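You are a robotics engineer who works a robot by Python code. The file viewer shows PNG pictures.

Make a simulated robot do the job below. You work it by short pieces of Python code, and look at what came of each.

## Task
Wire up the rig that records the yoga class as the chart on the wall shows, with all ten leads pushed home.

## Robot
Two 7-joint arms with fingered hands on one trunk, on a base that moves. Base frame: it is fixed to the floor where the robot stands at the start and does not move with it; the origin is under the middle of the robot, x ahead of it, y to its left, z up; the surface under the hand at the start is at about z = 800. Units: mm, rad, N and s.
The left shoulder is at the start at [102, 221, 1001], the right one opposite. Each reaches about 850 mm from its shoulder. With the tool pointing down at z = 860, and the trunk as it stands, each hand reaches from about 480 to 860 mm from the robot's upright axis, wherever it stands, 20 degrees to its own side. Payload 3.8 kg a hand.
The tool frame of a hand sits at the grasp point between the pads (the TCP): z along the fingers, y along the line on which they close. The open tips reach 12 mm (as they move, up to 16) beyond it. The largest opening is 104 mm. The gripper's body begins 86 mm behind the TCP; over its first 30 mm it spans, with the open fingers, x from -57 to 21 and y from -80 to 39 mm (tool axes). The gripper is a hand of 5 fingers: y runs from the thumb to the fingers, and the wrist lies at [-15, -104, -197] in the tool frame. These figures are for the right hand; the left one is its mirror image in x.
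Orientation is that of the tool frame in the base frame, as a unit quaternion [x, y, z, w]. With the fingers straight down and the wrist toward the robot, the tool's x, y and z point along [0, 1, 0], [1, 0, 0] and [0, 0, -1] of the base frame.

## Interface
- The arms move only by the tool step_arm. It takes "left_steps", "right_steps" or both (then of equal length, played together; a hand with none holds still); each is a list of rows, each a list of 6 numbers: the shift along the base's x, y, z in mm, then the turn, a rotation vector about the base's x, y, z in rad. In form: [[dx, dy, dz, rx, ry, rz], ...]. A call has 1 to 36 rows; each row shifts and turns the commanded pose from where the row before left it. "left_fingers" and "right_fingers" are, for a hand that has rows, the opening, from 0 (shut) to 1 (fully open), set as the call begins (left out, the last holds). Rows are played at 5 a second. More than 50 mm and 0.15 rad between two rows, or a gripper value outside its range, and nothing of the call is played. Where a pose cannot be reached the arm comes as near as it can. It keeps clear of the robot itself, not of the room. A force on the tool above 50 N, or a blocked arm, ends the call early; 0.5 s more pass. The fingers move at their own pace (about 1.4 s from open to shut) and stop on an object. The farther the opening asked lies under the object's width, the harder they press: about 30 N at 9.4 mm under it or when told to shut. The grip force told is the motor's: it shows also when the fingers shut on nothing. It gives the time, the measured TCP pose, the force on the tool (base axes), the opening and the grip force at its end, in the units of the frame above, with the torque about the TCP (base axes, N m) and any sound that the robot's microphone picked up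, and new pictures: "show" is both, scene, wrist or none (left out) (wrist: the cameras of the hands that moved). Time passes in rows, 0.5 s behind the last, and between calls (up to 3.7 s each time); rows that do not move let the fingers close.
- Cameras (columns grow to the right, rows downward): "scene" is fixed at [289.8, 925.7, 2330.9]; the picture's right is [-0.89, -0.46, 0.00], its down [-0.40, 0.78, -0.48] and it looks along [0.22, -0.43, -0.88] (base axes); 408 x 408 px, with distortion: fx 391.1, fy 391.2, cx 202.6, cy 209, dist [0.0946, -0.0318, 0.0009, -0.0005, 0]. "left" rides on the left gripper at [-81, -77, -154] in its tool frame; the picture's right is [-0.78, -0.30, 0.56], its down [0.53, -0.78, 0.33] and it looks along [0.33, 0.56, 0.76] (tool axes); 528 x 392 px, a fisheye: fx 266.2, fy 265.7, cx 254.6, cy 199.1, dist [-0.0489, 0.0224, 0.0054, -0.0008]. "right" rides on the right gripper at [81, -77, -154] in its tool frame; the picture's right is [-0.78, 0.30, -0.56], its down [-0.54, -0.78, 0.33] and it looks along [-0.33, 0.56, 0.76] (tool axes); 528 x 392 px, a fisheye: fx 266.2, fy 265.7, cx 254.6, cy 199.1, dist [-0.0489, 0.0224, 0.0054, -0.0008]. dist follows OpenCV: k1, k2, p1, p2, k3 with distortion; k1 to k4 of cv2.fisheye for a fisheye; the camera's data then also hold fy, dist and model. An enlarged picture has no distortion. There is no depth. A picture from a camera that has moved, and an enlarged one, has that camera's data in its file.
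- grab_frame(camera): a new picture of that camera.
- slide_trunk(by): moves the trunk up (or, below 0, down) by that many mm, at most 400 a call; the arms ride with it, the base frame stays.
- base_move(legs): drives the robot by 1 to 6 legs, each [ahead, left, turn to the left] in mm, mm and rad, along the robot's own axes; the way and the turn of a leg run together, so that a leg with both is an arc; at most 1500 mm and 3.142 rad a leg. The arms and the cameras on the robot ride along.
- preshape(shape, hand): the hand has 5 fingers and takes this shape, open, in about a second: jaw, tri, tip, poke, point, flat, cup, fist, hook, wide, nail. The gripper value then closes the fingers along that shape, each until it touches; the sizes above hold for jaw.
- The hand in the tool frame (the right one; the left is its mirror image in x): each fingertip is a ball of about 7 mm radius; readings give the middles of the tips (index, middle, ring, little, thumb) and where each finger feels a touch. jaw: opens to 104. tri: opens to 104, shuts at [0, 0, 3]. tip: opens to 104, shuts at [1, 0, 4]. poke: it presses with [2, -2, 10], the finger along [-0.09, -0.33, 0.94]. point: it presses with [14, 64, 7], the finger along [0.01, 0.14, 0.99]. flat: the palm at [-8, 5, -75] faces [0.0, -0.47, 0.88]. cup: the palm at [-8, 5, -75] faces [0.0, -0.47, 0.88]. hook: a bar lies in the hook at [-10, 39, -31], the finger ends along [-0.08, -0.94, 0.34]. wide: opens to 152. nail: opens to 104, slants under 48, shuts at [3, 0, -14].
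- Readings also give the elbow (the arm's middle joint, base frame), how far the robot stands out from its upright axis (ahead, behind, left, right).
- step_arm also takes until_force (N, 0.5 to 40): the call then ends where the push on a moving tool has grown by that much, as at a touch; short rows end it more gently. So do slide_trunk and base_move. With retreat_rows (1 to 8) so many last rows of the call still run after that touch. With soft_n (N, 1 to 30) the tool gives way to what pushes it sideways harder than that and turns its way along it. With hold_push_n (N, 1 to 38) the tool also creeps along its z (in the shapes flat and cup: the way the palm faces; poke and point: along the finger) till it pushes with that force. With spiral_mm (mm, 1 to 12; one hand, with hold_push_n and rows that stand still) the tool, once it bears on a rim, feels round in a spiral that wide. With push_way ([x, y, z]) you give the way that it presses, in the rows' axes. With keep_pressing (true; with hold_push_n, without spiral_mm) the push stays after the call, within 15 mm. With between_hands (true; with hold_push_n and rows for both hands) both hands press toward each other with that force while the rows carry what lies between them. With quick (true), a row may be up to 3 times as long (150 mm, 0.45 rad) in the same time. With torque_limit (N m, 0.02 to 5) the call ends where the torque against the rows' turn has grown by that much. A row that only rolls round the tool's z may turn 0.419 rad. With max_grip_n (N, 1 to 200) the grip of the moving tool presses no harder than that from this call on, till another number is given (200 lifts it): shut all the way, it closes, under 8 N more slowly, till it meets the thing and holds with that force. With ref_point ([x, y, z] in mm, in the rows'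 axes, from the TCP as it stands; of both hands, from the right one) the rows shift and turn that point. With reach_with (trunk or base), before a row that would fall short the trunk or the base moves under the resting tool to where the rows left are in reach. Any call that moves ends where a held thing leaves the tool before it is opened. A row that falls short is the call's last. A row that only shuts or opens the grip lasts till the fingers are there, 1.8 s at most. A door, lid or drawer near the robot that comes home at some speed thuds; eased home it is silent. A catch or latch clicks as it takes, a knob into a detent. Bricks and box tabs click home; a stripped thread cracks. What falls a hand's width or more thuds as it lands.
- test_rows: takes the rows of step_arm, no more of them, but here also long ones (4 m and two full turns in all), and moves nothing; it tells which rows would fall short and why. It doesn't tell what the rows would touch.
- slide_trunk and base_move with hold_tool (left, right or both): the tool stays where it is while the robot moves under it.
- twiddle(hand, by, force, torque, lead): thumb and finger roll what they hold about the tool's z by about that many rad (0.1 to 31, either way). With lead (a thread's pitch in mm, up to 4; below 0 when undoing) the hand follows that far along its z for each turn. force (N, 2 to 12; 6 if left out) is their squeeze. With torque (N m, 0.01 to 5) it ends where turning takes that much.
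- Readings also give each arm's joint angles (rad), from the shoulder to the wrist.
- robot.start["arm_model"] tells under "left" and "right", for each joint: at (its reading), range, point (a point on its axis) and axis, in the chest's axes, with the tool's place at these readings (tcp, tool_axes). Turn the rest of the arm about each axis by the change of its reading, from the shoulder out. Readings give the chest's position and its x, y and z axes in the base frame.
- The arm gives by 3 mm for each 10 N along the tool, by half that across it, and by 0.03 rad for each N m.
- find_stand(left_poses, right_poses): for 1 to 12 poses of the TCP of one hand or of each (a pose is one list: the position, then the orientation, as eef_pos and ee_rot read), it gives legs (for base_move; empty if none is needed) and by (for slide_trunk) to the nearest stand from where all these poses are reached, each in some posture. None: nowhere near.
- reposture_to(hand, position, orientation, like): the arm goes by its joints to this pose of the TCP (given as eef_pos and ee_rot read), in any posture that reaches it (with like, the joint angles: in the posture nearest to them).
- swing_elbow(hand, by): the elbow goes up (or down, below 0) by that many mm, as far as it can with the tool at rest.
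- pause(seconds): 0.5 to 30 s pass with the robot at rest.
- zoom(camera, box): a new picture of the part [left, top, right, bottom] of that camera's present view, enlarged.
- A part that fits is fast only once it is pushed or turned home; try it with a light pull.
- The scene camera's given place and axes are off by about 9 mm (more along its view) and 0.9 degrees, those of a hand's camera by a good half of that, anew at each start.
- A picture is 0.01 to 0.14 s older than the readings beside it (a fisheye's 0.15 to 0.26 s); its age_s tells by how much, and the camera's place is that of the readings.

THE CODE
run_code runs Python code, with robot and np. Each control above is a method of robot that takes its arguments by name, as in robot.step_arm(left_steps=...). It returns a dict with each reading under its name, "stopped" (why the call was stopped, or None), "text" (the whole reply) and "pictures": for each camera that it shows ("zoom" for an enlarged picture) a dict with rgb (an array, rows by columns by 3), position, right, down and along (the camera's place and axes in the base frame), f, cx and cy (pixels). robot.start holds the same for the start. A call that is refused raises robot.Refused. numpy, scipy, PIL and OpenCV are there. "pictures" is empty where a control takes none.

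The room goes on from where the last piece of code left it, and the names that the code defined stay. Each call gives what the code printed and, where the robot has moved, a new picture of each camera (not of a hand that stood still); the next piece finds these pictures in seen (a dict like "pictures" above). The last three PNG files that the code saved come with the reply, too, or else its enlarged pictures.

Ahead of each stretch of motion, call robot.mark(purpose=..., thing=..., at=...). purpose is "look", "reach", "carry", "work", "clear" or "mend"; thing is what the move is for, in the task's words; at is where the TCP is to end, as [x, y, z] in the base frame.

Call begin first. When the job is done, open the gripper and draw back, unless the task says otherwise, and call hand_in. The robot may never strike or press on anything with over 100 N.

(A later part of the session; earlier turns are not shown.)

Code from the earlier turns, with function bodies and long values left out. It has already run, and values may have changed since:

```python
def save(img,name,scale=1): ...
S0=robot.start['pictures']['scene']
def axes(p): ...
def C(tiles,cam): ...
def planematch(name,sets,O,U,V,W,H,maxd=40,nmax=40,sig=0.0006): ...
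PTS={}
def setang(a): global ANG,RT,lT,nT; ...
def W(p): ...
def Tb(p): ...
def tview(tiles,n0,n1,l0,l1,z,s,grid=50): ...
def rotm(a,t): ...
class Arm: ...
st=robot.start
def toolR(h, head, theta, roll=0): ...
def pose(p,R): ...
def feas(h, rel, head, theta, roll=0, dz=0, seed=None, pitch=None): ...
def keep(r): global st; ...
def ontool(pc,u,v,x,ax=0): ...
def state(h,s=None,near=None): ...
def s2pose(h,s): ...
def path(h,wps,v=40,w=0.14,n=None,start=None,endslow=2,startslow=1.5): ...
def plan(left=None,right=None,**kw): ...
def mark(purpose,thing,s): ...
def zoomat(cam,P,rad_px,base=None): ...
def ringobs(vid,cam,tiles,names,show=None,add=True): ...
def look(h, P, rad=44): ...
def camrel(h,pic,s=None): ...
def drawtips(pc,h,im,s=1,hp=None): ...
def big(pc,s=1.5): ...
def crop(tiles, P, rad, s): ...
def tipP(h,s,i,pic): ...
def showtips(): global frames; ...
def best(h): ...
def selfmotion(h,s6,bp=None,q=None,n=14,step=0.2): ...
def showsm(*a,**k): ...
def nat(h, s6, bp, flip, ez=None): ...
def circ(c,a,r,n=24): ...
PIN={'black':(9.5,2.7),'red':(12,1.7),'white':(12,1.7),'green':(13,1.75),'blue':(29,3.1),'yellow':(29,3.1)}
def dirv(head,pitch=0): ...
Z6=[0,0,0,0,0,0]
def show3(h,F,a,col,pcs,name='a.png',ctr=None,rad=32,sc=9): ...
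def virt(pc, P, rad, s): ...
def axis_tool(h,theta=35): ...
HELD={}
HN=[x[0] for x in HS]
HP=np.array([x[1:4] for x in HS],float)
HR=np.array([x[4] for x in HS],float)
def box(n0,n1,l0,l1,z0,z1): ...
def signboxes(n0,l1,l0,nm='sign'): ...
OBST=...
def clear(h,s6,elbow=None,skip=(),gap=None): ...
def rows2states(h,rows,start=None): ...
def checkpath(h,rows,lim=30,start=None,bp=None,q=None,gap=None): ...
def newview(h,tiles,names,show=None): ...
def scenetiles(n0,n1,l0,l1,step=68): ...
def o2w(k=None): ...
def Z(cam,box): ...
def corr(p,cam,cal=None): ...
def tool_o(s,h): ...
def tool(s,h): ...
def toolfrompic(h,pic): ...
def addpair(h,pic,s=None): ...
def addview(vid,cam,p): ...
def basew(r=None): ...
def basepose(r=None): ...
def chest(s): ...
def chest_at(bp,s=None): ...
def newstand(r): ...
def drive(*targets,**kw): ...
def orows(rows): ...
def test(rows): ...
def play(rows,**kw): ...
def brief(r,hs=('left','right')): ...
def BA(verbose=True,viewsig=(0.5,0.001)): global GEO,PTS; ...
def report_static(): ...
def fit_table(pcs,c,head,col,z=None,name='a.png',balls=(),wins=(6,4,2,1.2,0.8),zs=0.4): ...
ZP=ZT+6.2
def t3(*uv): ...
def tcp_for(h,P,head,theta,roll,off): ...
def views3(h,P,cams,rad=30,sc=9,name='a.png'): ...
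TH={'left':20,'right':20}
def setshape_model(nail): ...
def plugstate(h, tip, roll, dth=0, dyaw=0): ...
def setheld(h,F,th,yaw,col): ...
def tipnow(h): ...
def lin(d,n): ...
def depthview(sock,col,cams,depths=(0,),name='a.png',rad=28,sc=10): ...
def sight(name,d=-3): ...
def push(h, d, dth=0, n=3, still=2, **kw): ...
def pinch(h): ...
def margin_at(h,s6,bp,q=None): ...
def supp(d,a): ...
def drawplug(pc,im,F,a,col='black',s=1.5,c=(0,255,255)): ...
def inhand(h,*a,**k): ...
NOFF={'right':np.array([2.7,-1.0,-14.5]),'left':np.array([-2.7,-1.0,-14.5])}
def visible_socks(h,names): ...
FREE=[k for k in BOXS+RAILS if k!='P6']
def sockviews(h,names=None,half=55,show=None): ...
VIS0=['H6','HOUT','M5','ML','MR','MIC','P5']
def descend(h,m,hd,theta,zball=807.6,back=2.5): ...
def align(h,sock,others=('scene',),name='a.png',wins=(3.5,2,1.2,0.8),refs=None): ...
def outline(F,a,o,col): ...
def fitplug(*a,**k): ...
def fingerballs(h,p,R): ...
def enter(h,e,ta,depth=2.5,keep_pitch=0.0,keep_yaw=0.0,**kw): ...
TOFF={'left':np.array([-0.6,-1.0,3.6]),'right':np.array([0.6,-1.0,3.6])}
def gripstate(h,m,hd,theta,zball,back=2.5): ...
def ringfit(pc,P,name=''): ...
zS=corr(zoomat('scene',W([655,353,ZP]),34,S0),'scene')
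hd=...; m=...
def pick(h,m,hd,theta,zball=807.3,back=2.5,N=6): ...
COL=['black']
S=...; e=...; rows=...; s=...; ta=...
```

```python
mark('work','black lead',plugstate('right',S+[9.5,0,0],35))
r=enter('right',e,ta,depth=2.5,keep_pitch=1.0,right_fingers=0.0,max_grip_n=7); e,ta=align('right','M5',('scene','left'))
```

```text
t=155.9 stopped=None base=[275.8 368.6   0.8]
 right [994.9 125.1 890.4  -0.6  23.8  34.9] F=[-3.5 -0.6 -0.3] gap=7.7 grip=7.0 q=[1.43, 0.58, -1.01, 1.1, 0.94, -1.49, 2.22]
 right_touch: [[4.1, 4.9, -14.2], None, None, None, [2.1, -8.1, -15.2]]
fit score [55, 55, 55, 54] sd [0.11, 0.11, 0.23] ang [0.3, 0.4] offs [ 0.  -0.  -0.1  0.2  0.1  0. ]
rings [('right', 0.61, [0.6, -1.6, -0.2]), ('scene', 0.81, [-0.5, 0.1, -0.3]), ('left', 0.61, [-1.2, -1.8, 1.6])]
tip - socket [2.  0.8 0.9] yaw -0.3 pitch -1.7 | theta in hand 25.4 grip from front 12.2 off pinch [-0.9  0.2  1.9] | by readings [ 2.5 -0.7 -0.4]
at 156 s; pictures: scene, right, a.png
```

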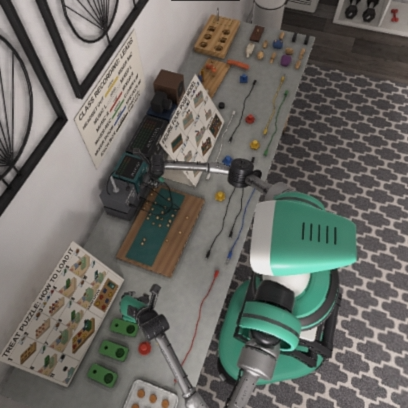

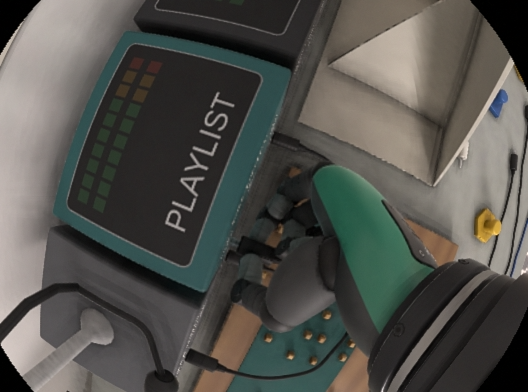

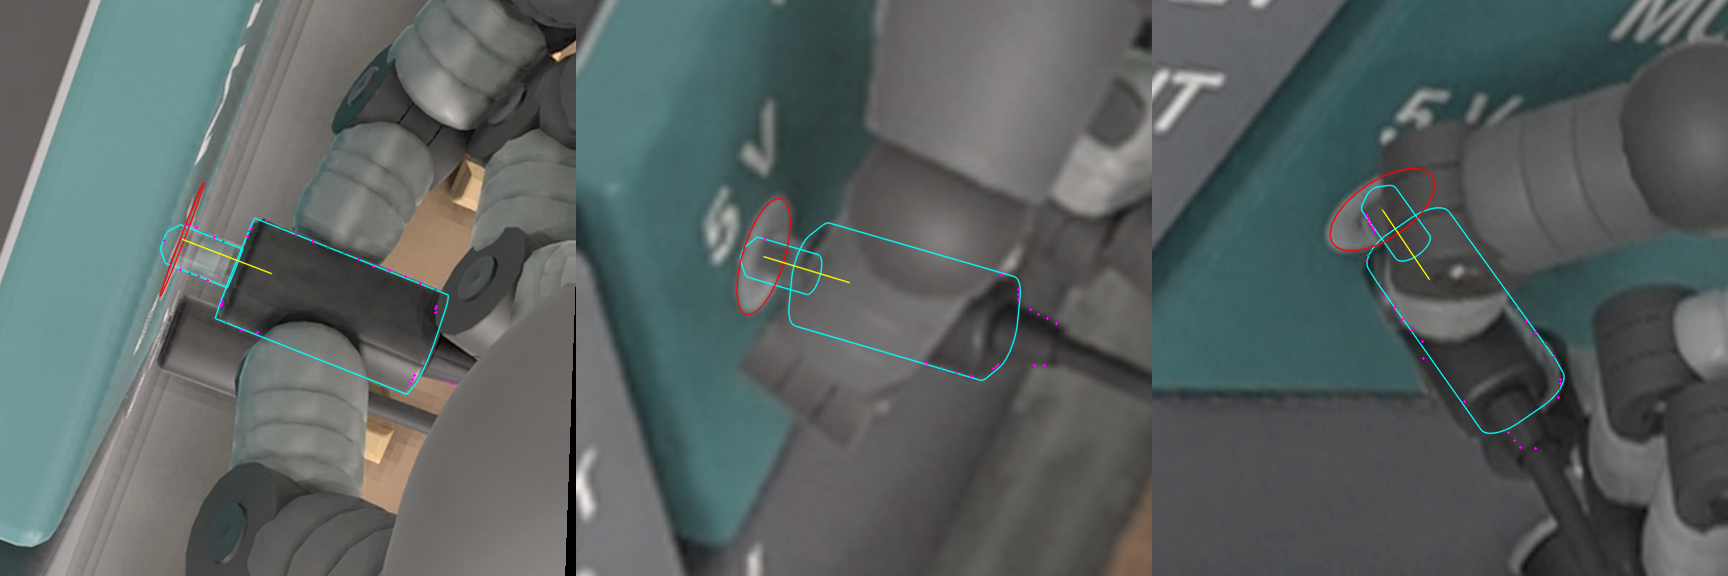

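```python
def home(h,sock,first,N=24,more=3.5,lat=(0,0),fmax=21):
    S=Tb(PTS[sock]); r=play({h+'_steps':lin([first,lat[0],lat[1]],max(3,int(np.ceil(first/2.6))))+[Z6]*2},**{h+'_fingers':0.0},max_grip_n=N); snap='snap' in str(r.get('heard',''))
    print('pinch-S',pinch(h)-S,'snap',snap); return snap
snap=home('right','M5',12,lat=(-0.3,0))
depthview('M5','black',['right','left'],(9.5,),rad=30,sc=10)
```

```text
t=157.5 stopped=None base=[275.6 368.5   0.8]
 right [1003.3  125.7  889.5   -0.6   23.7   34.9] F=[-13.   -0.6  -0.8] gap=6.9 grip=23.7 q=[1.44, 0.54, -1.01, 1.02, 0.94, -1.48, 2.19]
 right_touch: [[2.8, 5.1, -13.2], None, None, None, [3.0, -7.0, -14.4]]
 heard: snap
pinch-S [-10.7  -0.7   1.1] snap True
at 158 s; pictures: scene, right, a.png
```

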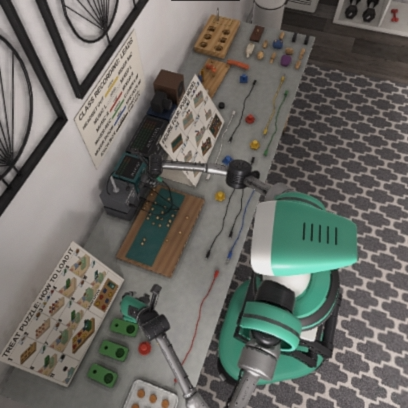

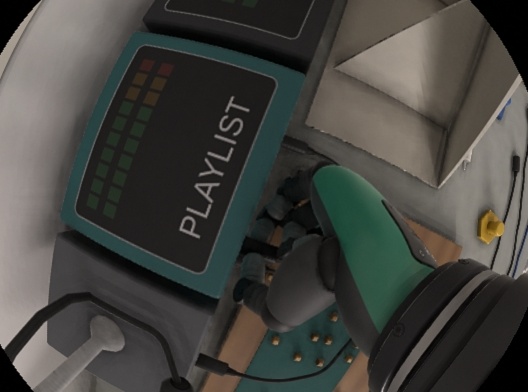

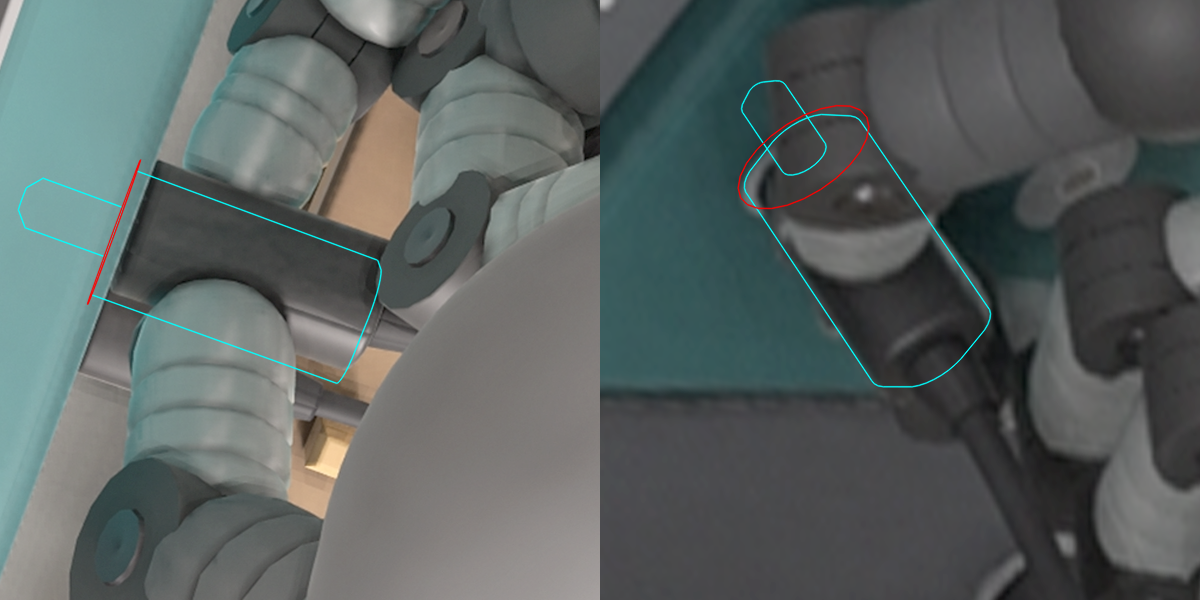

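```python
import inspect
names=['state','plan','path','test','play','lin','push','drive','mark','keep','brief','basepose','toolR','s2pose','pose','tcp_for','gripstate','descend','pick','plugstate','tipnow','pinch','setheld','inhand','align','enter','home','depthview','views3','fit_table','look','zoomat','Z','corr','scenetiles','tview','render','virt','save','tri','ray','proj','onplane','sockviews','BA','clear','checkpath','box','signboxes','setshape_model','margin_at','tool','addpair','fingerballs']
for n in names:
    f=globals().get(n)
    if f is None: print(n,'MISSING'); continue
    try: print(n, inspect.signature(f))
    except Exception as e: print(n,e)
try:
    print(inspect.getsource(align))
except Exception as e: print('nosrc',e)
print(state('right'),state('left'),basepose())
print(FREE); print(VIS0); print(PIN)
print(OBST)
```

```text
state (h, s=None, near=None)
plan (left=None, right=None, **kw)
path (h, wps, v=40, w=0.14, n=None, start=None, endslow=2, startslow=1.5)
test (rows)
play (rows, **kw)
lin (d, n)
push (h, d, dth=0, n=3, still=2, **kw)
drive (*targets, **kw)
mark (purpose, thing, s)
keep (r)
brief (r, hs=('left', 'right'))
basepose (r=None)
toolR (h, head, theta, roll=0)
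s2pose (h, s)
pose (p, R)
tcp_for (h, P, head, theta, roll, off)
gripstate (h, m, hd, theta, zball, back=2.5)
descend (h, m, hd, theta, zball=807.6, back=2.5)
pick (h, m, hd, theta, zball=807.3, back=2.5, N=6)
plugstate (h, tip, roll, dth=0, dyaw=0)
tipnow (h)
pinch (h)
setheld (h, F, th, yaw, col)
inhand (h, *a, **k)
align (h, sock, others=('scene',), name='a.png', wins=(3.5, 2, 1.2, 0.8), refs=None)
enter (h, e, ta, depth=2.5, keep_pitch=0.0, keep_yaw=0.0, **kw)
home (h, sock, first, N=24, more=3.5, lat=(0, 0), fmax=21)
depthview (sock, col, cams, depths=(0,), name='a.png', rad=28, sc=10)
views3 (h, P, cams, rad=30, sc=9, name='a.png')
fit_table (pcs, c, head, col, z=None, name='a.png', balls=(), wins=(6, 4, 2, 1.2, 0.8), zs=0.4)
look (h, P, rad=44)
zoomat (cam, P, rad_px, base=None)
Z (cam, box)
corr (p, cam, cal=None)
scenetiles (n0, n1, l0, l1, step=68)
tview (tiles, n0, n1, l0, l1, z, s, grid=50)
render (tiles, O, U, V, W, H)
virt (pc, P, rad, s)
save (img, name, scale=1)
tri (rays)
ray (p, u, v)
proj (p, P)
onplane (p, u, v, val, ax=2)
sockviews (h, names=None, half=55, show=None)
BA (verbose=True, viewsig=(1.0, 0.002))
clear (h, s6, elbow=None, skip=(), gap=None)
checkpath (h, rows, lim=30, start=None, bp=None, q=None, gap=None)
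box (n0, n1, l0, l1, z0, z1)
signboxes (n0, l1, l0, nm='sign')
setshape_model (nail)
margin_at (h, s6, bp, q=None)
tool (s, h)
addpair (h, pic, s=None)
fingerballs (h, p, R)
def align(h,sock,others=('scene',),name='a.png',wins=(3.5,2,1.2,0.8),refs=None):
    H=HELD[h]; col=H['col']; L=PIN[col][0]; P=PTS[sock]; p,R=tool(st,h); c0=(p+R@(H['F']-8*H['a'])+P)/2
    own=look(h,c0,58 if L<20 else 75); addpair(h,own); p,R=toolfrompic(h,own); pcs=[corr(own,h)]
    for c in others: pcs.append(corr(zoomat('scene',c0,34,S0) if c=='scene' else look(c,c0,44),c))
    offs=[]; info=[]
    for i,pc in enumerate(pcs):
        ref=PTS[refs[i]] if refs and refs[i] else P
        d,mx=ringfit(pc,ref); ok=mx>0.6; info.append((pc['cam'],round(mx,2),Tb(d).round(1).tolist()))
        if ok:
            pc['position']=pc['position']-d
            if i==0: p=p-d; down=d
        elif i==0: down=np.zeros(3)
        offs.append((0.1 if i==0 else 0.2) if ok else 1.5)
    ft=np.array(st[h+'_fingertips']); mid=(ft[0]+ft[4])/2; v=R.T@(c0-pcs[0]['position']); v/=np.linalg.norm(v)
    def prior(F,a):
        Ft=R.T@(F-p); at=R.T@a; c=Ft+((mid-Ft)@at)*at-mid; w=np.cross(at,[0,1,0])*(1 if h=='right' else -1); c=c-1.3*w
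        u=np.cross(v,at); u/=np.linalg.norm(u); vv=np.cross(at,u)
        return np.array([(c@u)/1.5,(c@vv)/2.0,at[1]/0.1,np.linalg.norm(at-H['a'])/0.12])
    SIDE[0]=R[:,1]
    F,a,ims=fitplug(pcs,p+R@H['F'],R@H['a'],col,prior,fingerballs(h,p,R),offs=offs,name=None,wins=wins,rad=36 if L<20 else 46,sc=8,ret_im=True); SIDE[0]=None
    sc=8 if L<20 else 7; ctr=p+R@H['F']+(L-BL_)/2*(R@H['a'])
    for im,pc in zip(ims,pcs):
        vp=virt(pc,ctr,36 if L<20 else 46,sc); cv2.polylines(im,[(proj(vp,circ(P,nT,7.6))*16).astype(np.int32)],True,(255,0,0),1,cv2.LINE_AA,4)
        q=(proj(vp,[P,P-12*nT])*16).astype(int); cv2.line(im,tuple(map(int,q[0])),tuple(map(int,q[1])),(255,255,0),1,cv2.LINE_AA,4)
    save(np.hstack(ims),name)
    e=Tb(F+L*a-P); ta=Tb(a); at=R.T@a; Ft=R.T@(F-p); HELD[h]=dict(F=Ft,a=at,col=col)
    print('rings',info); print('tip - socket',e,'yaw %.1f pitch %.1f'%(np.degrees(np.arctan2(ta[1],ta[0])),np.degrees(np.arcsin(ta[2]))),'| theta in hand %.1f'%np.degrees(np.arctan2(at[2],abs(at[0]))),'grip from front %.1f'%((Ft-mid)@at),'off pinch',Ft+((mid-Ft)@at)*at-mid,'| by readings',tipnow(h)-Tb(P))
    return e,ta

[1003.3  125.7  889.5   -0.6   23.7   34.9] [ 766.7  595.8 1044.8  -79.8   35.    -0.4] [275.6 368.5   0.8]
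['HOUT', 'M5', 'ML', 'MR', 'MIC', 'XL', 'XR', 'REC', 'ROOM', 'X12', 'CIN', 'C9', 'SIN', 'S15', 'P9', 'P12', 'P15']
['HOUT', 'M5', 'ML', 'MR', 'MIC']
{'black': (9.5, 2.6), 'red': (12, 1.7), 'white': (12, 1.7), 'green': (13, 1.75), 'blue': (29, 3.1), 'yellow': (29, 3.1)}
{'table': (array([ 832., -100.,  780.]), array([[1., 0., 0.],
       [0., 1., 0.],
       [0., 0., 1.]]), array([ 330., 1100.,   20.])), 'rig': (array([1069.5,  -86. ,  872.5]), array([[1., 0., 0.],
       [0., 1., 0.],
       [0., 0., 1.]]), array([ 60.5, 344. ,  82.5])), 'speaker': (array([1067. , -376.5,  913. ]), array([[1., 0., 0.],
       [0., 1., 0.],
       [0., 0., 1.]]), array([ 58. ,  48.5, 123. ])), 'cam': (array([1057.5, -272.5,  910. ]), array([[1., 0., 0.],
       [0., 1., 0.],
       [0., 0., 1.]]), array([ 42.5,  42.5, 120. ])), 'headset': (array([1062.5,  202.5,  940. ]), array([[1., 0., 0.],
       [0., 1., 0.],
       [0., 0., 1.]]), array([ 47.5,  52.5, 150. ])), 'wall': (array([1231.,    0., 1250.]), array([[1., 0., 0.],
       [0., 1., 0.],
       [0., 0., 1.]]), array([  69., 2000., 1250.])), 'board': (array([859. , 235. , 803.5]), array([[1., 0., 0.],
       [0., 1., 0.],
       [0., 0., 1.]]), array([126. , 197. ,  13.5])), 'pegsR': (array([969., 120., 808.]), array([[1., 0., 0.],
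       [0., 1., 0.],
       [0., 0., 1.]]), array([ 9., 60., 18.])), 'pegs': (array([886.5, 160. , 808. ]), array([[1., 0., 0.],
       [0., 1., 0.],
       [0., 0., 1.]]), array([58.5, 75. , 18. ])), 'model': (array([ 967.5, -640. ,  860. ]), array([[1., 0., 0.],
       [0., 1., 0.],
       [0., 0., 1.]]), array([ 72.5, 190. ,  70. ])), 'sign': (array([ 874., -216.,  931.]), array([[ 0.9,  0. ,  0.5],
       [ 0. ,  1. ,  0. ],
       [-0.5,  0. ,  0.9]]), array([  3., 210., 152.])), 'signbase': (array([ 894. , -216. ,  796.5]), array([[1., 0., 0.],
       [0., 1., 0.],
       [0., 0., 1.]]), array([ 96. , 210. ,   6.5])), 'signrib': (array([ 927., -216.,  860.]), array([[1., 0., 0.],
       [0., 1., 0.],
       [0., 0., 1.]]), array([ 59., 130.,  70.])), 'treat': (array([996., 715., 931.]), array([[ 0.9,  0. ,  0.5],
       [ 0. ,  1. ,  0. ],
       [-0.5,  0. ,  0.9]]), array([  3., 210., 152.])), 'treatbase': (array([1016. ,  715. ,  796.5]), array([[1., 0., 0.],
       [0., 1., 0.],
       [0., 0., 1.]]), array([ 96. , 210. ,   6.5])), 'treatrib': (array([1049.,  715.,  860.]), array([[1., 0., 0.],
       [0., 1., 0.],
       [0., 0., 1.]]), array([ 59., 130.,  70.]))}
at 158 s; pictures: none, as the robot has not moved
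```

```python
print(NOFF,TOFF)
tiles=scenetiles(480,1100,-100,950,90)
im=tview(tiles,480,1100,-100,950,806,1.3); save(im,'a.png')
g=robot.grab_frame(camera='scene')['pictures']['scene']; save(g['rgb'],'b.png',2)
```

```text
{'right': array([  2.7,  -1. , -14.5]), 'left': array([ -2.7,  -1. , -14.5])} {'left': array([-0.6, -1. ,  3.6]), 'right': array([ 0.6, -1. ,  3.6])}
at 158 s; pictures: a.png, b.png
```

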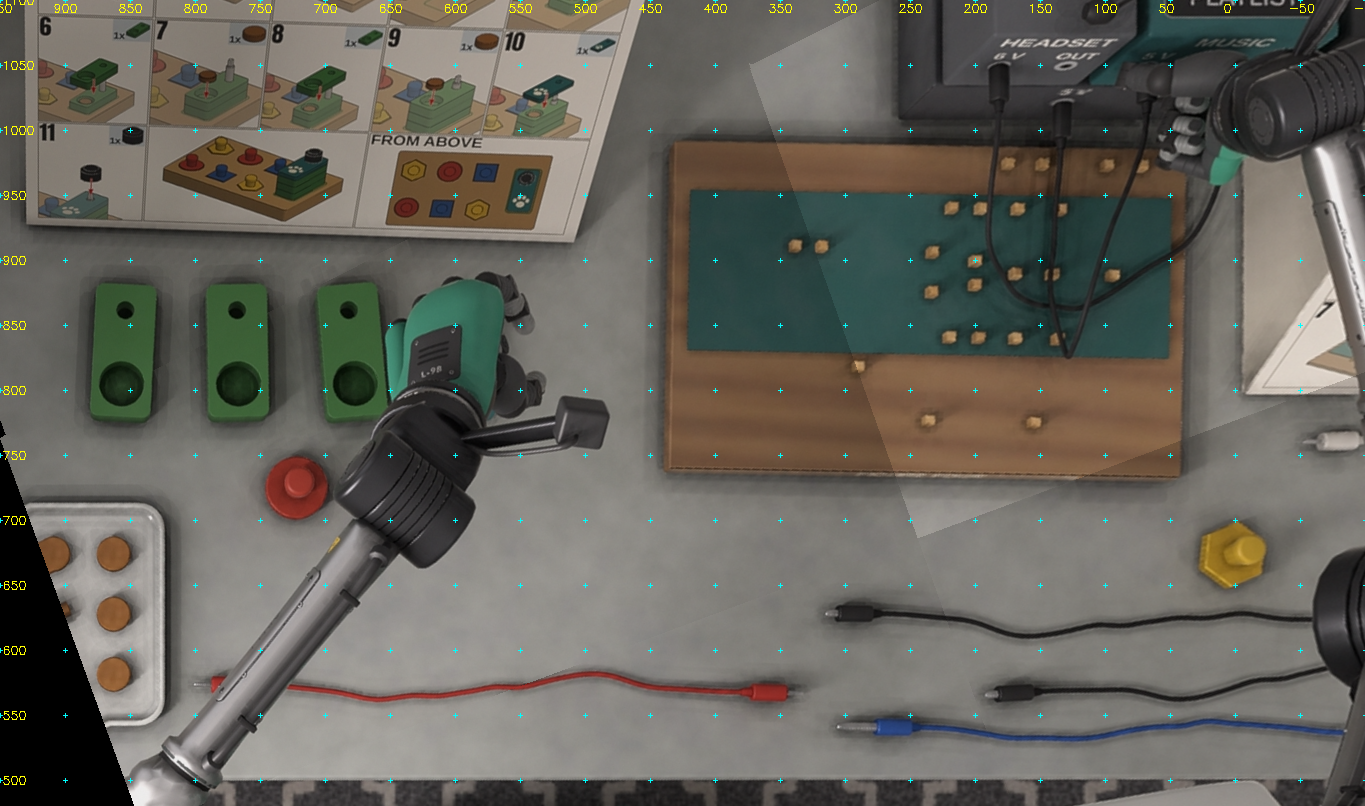

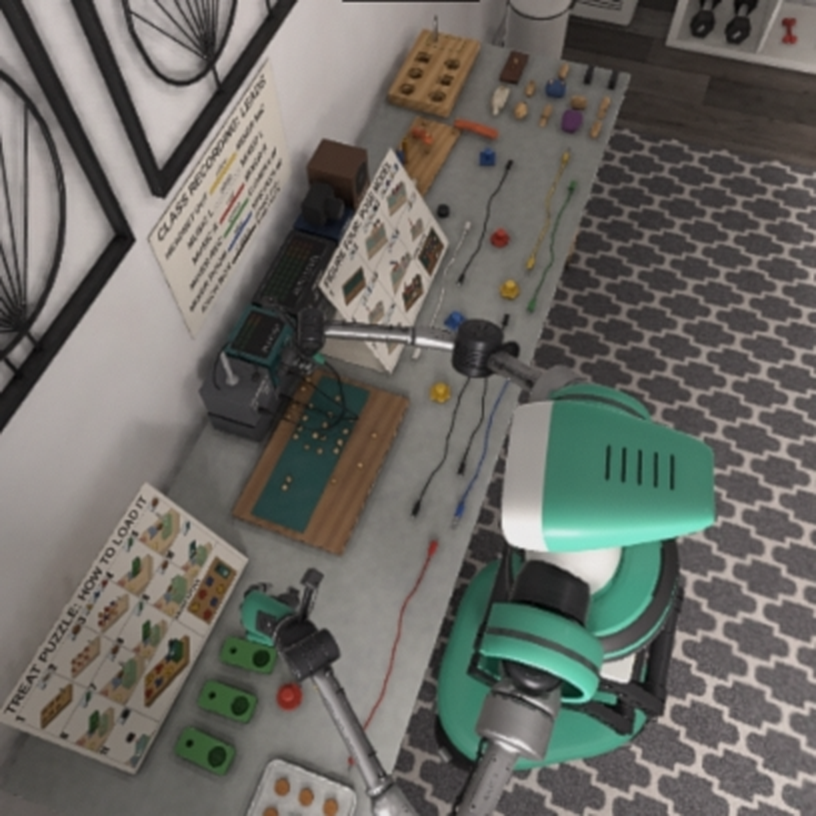

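```python
m_red,hd_red=fit_table([corr(zoomat('scene',W([567,359,ZP]),34,S0),'scene')],(567,359),-90,'red')
setshape_model(True)
h='left'
sg=tcp_for(h,[m_red[0],m_red[1]+2.5,807.3],hd_red,24,0,NOFF[h])
ql=np.array(st['left_joint angles']); print(ql)
for bp in [(130,190),(150,190),(170,190),(150,130),(170,130),(190,100),(210,50)]:
    print(bp,margin_at(h,sg,bp,q=ql))
HELD['left']=dict(F=NOFF['left']+[0,0,2]+15.5*axis_tool('left',24),a=axis_tool('left',24),col='red')
S=Tb(PTS['MR']); print(S)
for roll in (30,35,40,45,50):
    s=plugstate('left',S+[-13,0,0],roll); s2=plugstate('left',S+[12,0,0],roll)
    print(roll,s,{k:v for k,v in clear('left',s).items() if v[0]<25},{k:v for k,v in clear('left',s2).items() if v[0]<25})
    for bp in [(290,-200),(290,-120),(290,-50)]: print('  ',bp,margin_at('left',s2,bp,q=ql))
print(list(zip(HN,HP.tolist(),HR)))
```

```text
fit score [25] sd [0.13, 0.2, 0.48] ang [0.4, 1.1] offs [-0.  0.]
plug centre [567.7 359.3 806.3] heading -91.5 pitch -0.0
[ 1.7  1.5 -1.3  2.2  1.5 -0.9  1.1]
(130, 190) (0.22, [1.86, 1.38, -2.18, 2.3, 0.63, -0.57, 1.51], [277.0, 689.0, 1099.0])
(150, 190) (0.15, [2.03, 1.41, -2.38, 2.36, 0.56, -0.57, 1.56], [285.0, 693.0, 1105.0])
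(170, 190) (0.09, [2.03, 1.48, -2.41, 2.42, 0.52, -0.6, 1.55], [286.0, 697.0, 1099.0])
(150, 130) (0.21, [1.88, 1.63, -2.19, 2.3, 0.89, -0.49, 1.09], [225.0, 641.0, 1091.0])
(170, 130) (0.15, [2.06, 1.73, -2.38, 2.36, 0.88, -0.53, 1.03], [218.0, 639.0, 1080.0])
(190, 100) (0.14, [2.06, 1.91, -2.36, 2.37, 1.07, -0.56, 0.71], [187.0, 600.0, 1064.0])
(210, 50) (0.19, [2.08, 2.12, -2.31, 2.32, 1.37, -0.64, 0.29], [156.0, 529.0, 1046.0])
[1010.4   35.2  901.2]
30 [972.5  29.8 889.9   0.   24.   30. ] {'sign': (14.1, 'flange')} {'rig': (6.2, 'iDIP'), 'sign': (1.5, 'wrist')}
   (290, -200) (0.62, [1.73, 0.64, -1.57, 1.18, 1.24, -1.35, 2.38], [607.0, 169.0, 1101.0])
   (290, -120) (0.53, [1.62, 0.47, -1.38, 1.15, 1.08, -1.47, 2.47], [627.0, 204.0, 1077.0])
   (290, -50) (0.46, [1.63, 0.3, -1.38, 1.05, 1.04, -1.5, 2.54], [641.0, 225.0, 1076.0])
35 [972.5  28.8 890.4   0.   24.   35. ] {'sign': (24.0, 'flange')} {'rig': (6.2, 'iDIP'), 'sign': (11.8, 'wrist')}
   (290, -200) (0.64, [1.72, 0.67, -1.56, 1.17, 1.32, -1.3, 2.36], [602.0, 176.0, 1100.0])
   (290, -120) (0.54, [1.62, 0.51, -1.38, 1.16, 1.15, -1.42, 2.47], [623.0, 214.0, 1076.0])
   (290, -50) (0.49, [1.53, 0.32, -1.2, 1.08, 0.97, -1.51, 2.51], [636.0, 231.0, 1053.0])
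40 [972.5  27.9 891.    0.   24.   40. ] {} {'rig': (6.2, 'iDIP'), 'sign': (23.6, 'wrist')}
   (290, -200) (0.68, [1.61, 0.69, -1.38, 1.17, 1.29, -1.32, 2.31], [597.0, 181.0, 1079.0])
   (290, -120) (0.57, [1.51, 0.52, -1.2, 1.17, 1.1, -1.43, 2.43], [617.0, 218.0, 1053.0])
   (290, -50) (0.49, [1.52, 0.36, -1.19, 1.1, 1.04, -1.46, 2.51], [633.0, 243.0, 1051.0])
45 [972.5  27.  891.7   0.   24.   45. ] {} {'rig': (6.2, 'iDIP')}
   (290, -200) (0.72, [1.61, 0.71, -1.37, 1.16, 1.37, -1.28, 2.29], [593.0, 186.0, 1078.0])
   (290, -120) (0.59, [1.5, 0.55, -1.19, 1.17, 1.17, -1.38, 2.42], [613.0, 227.0, 1052.0])
   (290, -50) (0.53, [1.42, 0.36, -1.02, 1.12, 0.97, -1.47, 2.47], [627.0, 245.0, 1029.0])
50 [972.5  26.2 892.4   0.   24.   50. ] {'headset': (24.2, 'cam')} {'rig': (6.2, 'iDIP'), 'headset': (13.5, 'cam')}
   (290, -200) (0.75, [1.81, 0.74, -1.73, 1.14, 1.69, -1.1, 2.25], [591.0, 192.0, 1115.0])
   (290, -120) (0.61, [1.4, 0.54, -1.01, 1.18, 1.13, -1.4, 2.37], [607.0, 226.0, 1030.0])
   (290, -50) (0.53, [1.4, 0.39, -1.01, 1.14, 1.04, -1.42, 2.47], [623.0, 255.0, 1026.0])
[('tip', [3.0, 11.0, -14.5], np.float64(7.0)), ('iDIP', [5.0, 28.0, -19.0], np.float64(8.5)), ('iPIP', [6.0, 40.0, -42.0], np.float64(9.5)), ('i', [5.0, 28.0, -55.0], np.float64(10.0)), ('iMCP', [8.0, 24.0, -78.0], np.float64(13.0)), ('mPIP', [-11.0, 31.0, -30.0], np.float64(10.0)), ('mDIP', [-11.0, 2.0, -33.0], np.float64(9.0)), ('mMCP', [-10.0, 24.0, -80.0], np.float64(13.0)), ('m', [-10.0, 28.0, -54.0], np.float64(10.0)), ('rPIP', [-29.0, 25.0, -33.0], np.float64(10.0)), ('rDIP', [-27.0, 0.0, -36.0], np.float64(9.0)), ('rMCP', [-28.0, 22.0, -82.0], np.float64(13.0)), ('lPIP', [-48.0, 15.0, -46.0], np.float64(9.0)), ('lDIP', [-44.0, -7.0, -52.0], np.float64(8.0)), ('lMCP', [-45.0, 15.0, -88.0], np.float64(13.0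)), ('ttip', [2.0, -13.0, -15.5], np.float64(7.5)), ('tIP', [2.0, -36.0, -19.0], np.float64(10.0)), ('t', [2.0, -44.0, -35.0], np.float64(11.0)), ('tMCP', [2.0, -45.0, -50.0], np.float64(14.0)), ('tb', [3.0, -40.0, -80.0], np.float64(22.0)), ('palm', [-36.0, 10.0, -95.0], np.float64(22.0)), ('palm', [-36.0, -15.0, -118.0], np.float64(22.0)), ('palm', [-36.0, -35.0, -135.0], np.float64(22.0)), ('palm', [-17.0, 10.0, -95.0], np.float64(22.0)), ('palm', [-17.0, -15.0, -118.0], np.float64(22.0)), ('palm', [-17.0, -35.0, -135.0], np.float64(22.0)), ('palm', [2.0, 10.0, -95.0], np.float64(22.0)), ('palm', [2.0, -15.0, -118.0], np.float64(22.0)), ('palm', [2.0, -35.0, -135.0], np.float64(22.0)), ('flange', [-15.0, -55.0, -145.0], np.float64(42.0)), ('flange2', [-15.0, -78.0, -170.0], np.float64(45.0)), ('wrist', [-15.0, -104.0, -197.0], np.float64(60.0)), ('cam', [84.0, -80.0, -160.0], np.float64(24.0)), ('brk', [45.0, -75.0, -162.0], np.float64(14.0))]
at 158 s; pictures: a.png
```

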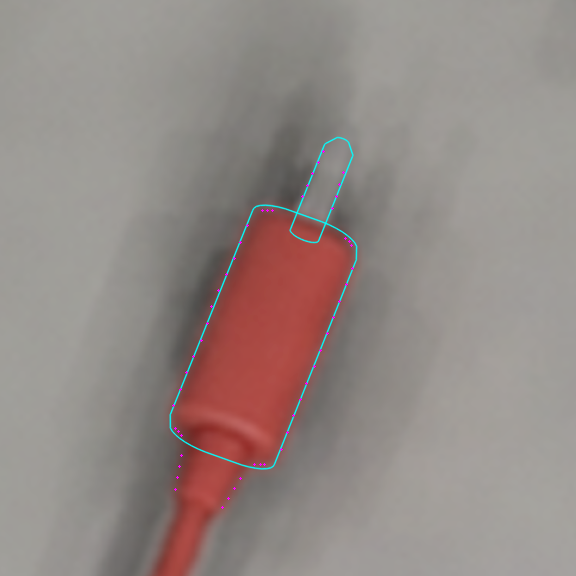

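```python
s=state('right'); mark('work','black lead, MUSIC 5 V plug: light pull to check',s+[-9,0,0,0,0,0])
r=play({'right_steps':lin([-9.5,0,0],3)+[Z6]*2}); print(pinch('right')-Tb(PTS['M5']))
s=state('right')
wr=[s+[-8,-6,20,0,0,0],[950,130,985,8,24,28],[850,150,1070,40,24,10],[775,165,1090,60,24,0]]
wl=[[702,580,935,-91,24,0]]
rows=plan(left=wl,right=wr); rows={k:[Z6]+v for k,v in rows.items()}
checkpath('right',rows['right_steps'],gap=20); checkpath('left',rows['left_steps']); ok=test(rows)
```

```text
t=158.6 stopped=None base=[276.1 368.5   0.8]
 right [999.2 124.8 890.3  -0.5  23.8  35. ] F=[ 5.6 -0.3  0.3] gap=5.6 grip=23.8 q=[1.43, 0.56, -1.0, 1.07, 0.94, -1.48, 2.21]
 right_touch: [[4.3, 4.9, -12.2], None, None, None, [3.1, -7.9, -13.6]]
[-13.3  -1.8   2.2]
right rows 13 joint margin 0.20 {'rig': (4.8, 'iDIP', 1), 'headset': (11.5, 'tIP', 1)}
left rows 13 joint margin 0.09 {}
test [13, 13] ['every row is in reach']
at 159 s; pictures: scene, right
```

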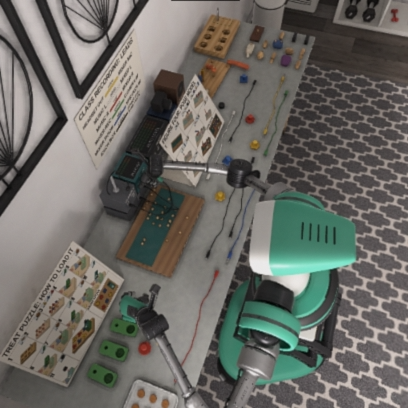

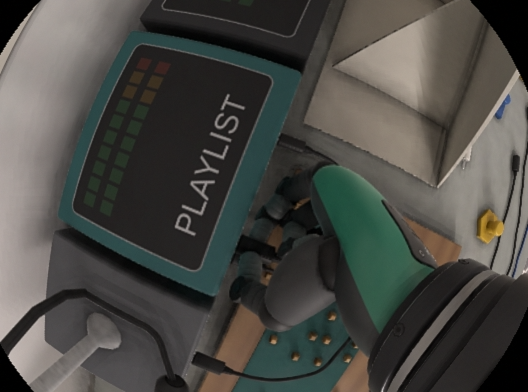

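```python
mark('clear','black lead in MUSIC 5 V',np.array(wr[-1]))
r=play(rows,right_fingers=0.19)
for L_ in (FREE,VIS0):
    if 'M5' in L_: L_.remove('M5')
mark('reach','red lead, first plug',np.array([567,361,800]))
r=keep(robot.preshape(shape='nail',hand='left')); brief(r)
depthview('M5','black',['scene'],(9.5,),name='a.png')
```

```text
t=163.0 stopped=None base=[275.8 368.6   0.8]
 left [699.6 580.6 934.5 -90.9  24.   -0.1] F=[ 0.1 -0.5  0.2] gap=24.5 grip=0.1 q=[1.55, 1.66, -1.38, 2.43, 1.33, -0.82, 0.99]
 right [ 773.8  165.1 1087.9   59.8   23.5   -0.2] F=[-0.2 -0.5  0.4] gap=20.6 grip=0.1 q=[1.54, 1.14, -0.83, 2.22, 1.16, -1.67, 1.58]
t=163.9 stopped=None base=[275.8 368.6   0.8]
 left [699.4 580.  936.  -91.   24.   -0.1] F=[-0.4 -0.   0.2] gap=91.8 grip=0.1 q=[1.55, 1.66, -1.38, 2.43, 1.33, -0.82, 0.99]
 right [ 773.9  165.  1088.    59.9   23.6   -0.1] F=[-0.2 -0.1 -0.1] gap=20.6 grip=0.2 q=[1.54, 1.14, -0.83, 2.22, 1.16, -1.67, 1.58]
at 164 s; pictures: scene, right, left, a.png
```

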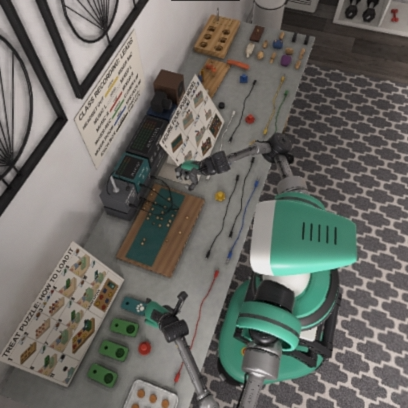

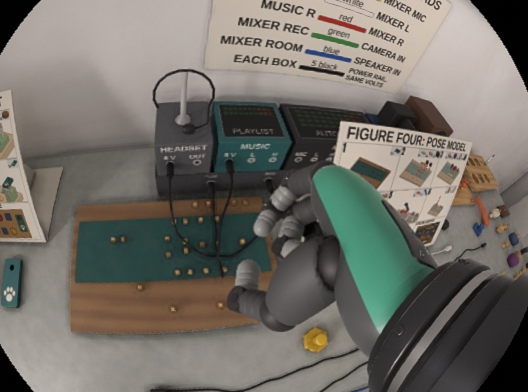

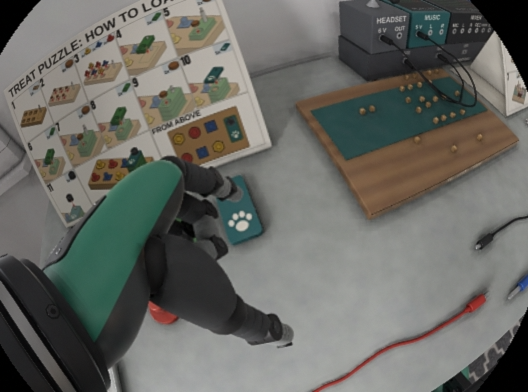

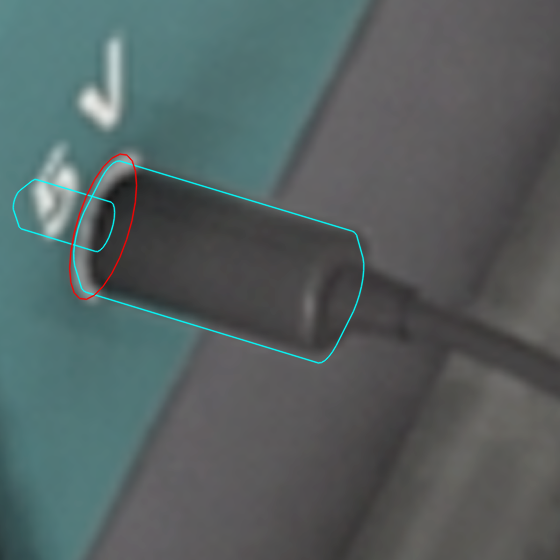

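```python
c=Z('right',[200,0,460,130]); save(c['rgb'],'b.png')
r=drive((140,152))
h='left'; s=gripstate(h,m_red,hd_red,24,838); mark('reach','red lead, first plug',s+[0,0,-31,0,0,0])
rows=plan(left=[s]); checkpath(h,rows['left_steps'])
if test(rows):
    r=play(rows,left_fingers=0.21)
    pc=look(h,W(m_red),44); p,R=tool(st,h)
    m2,hd2=fit_table([corr(pc,h)],m_red[:2],hd_red,'red',balls=fingerballs(h,p,R))
```

```text
t=169.0 stopped=None base=[144.2 147.9   0.1]
 left [565.3 356.2 936.2 -91.5  24.   -0.2] F=[ 0.1 -0.3 -1.1] gap=92.2 grip=0.1 q=[1.55, 1.66, -1.38, 2.43, 1.33, -0.82, 0.99]
 right [ 636.   -59.3 1088.2   59.2   23.8   -0.1] F=[ 0.4  0.2 -0.1] gap=20.6 grip=0.0 q=[1.54, 1.14, -0.83, 2.22, 1.16, -1.67, 1.58]
left rows 5 joint margin 0.08 {}
test [5] ['every row is in reach']
t=170.7 stopped=None base=[144.4 148.2   0.1]
 left [568.9 361.7 827.6 -91.5  24.   -0.2] F=[0.  0.2 0.4] gap=30.9 grip=0.0 q=[1.32, 1.58, -1.54, 2.34, 0.93, -0.57, 1.14]
fit score [34] sd [0.19, 0.13, 0.46] ang [0.5, 1.1] offs [-0. -0.]
plug centre [569.  358.2 806.5] heading -91.9 pitch 0.2
at 171 s; pictures: scene, right, left, b.png, a.png
```

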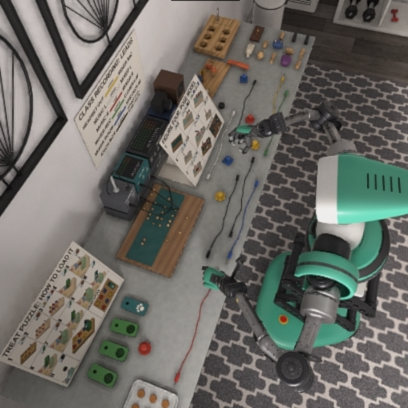

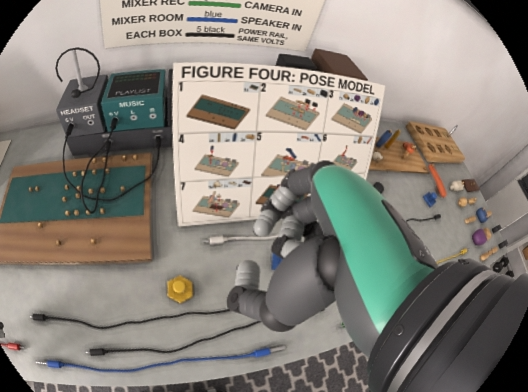

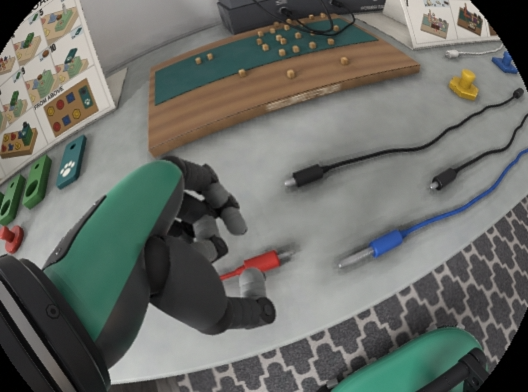

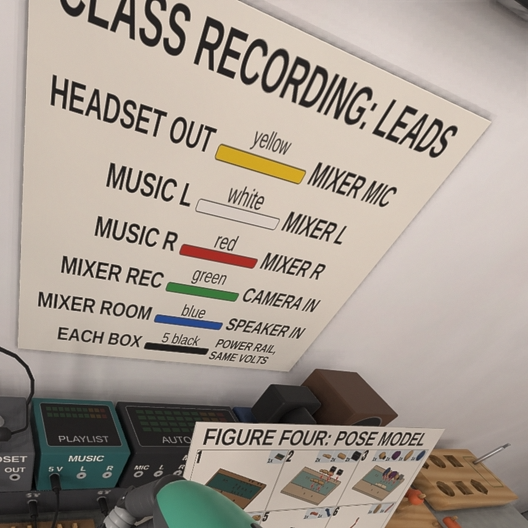

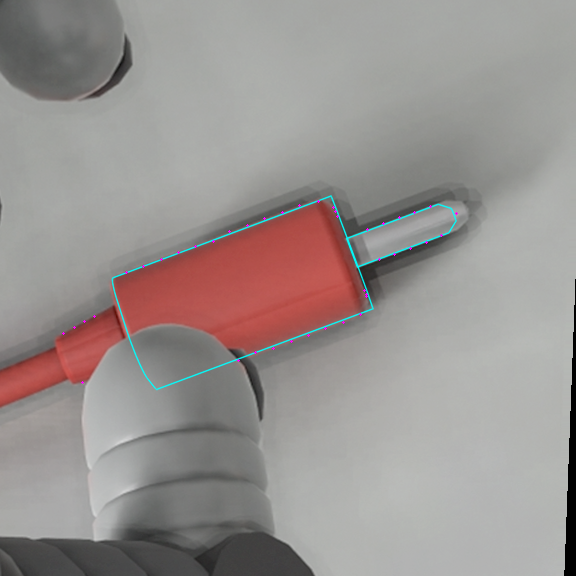

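```python
PIN['red']=PIN['white']=(13.4,1.7)
m2,hd2=fit_table([corr(pc,h)],m2[:2],hd2,'red',balls=fingerballs(h,p,R),name=None)
COL[0]='red'; ok=pick(h,m2,hd2,24); print(ok)
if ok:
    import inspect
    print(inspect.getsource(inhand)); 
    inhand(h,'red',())
```

```text
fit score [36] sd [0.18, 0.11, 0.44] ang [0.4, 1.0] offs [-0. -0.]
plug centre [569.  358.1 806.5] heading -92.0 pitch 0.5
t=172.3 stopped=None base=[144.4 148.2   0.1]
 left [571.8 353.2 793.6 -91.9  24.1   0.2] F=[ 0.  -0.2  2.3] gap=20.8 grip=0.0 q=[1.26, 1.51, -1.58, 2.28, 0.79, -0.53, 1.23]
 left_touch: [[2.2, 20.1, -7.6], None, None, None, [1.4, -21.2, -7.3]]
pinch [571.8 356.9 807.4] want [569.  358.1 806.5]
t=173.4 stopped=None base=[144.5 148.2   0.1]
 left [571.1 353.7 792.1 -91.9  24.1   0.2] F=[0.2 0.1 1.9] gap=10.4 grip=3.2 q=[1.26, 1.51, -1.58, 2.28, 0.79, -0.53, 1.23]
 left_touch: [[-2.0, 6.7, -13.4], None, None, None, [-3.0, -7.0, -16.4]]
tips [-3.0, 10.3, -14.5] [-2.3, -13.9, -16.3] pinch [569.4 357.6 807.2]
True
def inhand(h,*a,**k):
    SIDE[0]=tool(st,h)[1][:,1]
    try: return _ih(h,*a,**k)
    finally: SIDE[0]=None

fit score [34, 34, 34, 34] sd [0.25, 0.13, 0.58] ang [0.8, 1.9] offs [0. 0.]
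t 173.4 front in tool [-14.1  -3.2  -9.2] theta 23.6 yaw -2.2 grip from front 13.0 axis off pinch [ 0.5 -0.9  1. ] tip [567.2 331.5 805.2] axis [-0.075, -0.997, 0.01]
at 173 s; pictures: scene, left, a.png
```

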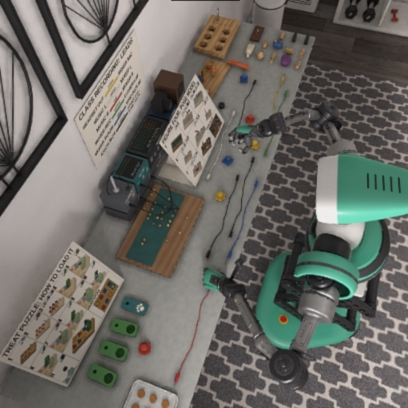

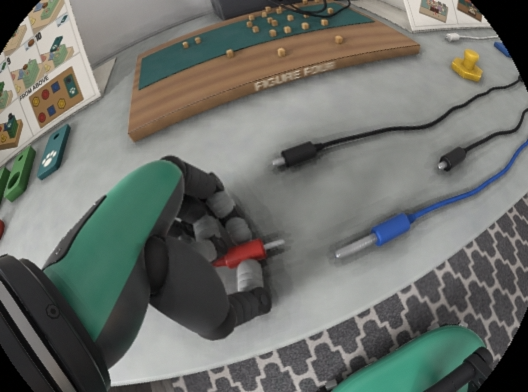

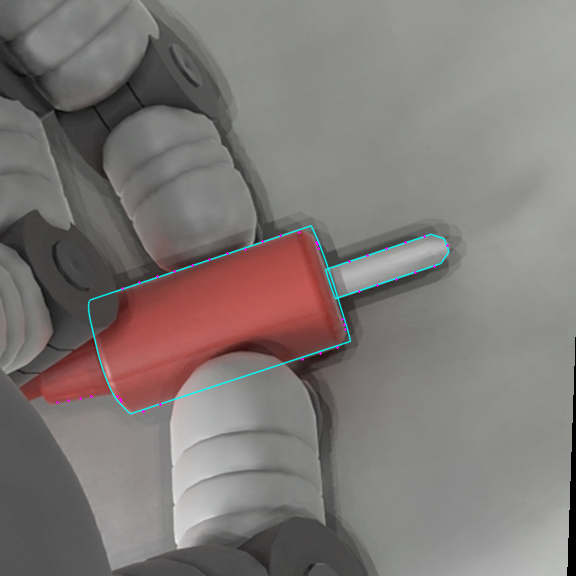

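```python
s=state(h); S=Tb(PTS['MR']); mark('carry','red lead to MUSIC R',plugstate(h,S+[-13,0,0],40))
wl=[s+[0,0,25,0,0,0],[620,340,920,-65,24,0],[680,320,1010,-10,24,3]]
rows=plan(left=wl); checkpath(h,rows['left_steps'])
if test(rows):
    r=play(rows)
    if r['left_finger_gap']>4:
        r=drive((165,-150),(292,-150))
        inhand(h,'red',('scene',))
```

```text
left rows 14 joint margin -1.00 {'table': (11.7, 'tip', 1)}
test [14] ['every row is in reach']
t=177.5 stopped=None base=[144.4 148.2   0.1]
 left [ 678.2  321.  1010.8  -10.3   24.     2.8] F=[-0.3  0.2 -0.4] gap=7.9 grip=2.9 q=[1.9, 0.74, -1.5, 1.97, 1.07, -2.01, 2.6]
 left_touch: [[-2.9, 5.4, -13.3], None, None, None, [-1.9, -7.5, -13.4]]
t=181.2 stopped=None base=[ 288.1 -151.2    0.2]
 left [ 827.    23.4 1011.5  -10.    23.8    2.9] F=[-0.8 -0.4  0.5] gap=7.9 grip=3.1 q=[1.9, 0.74, -1.49, 1.97, 1.08, -2.01, 2.6]
 right [ 784.2 -356.  1093.1   59.3   23.7   -0.2] F=[-0.2  0.1  0. ] gap=20.6 grip=0.1 q=[1.55, 1.13, -0.82, 2.21, 1.17, -1.69, 1.58]
 left_touch: [[-3.1, 5.0, -12.6], None, None, None, [-1.8, -8.2, -14.2]]
fit score [49, 49, 49, 49] sd [0.1, 0.2, 0.51] ang [0.3, 0.8] offs [ 0.   0.  -0.5  0.7]
t 181.2 front in tool [-14.8  -2.5  -9.4] theta 19.3 yaw -0.5 grip from front 13.1 axis off pinch [ 0.1 -0.8  0.3] tip [ 851.8   16.2 1024.7] axis [0.981, -0.177, 0.077]
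at 182 s; pictures: scene, right, left, a.png
```

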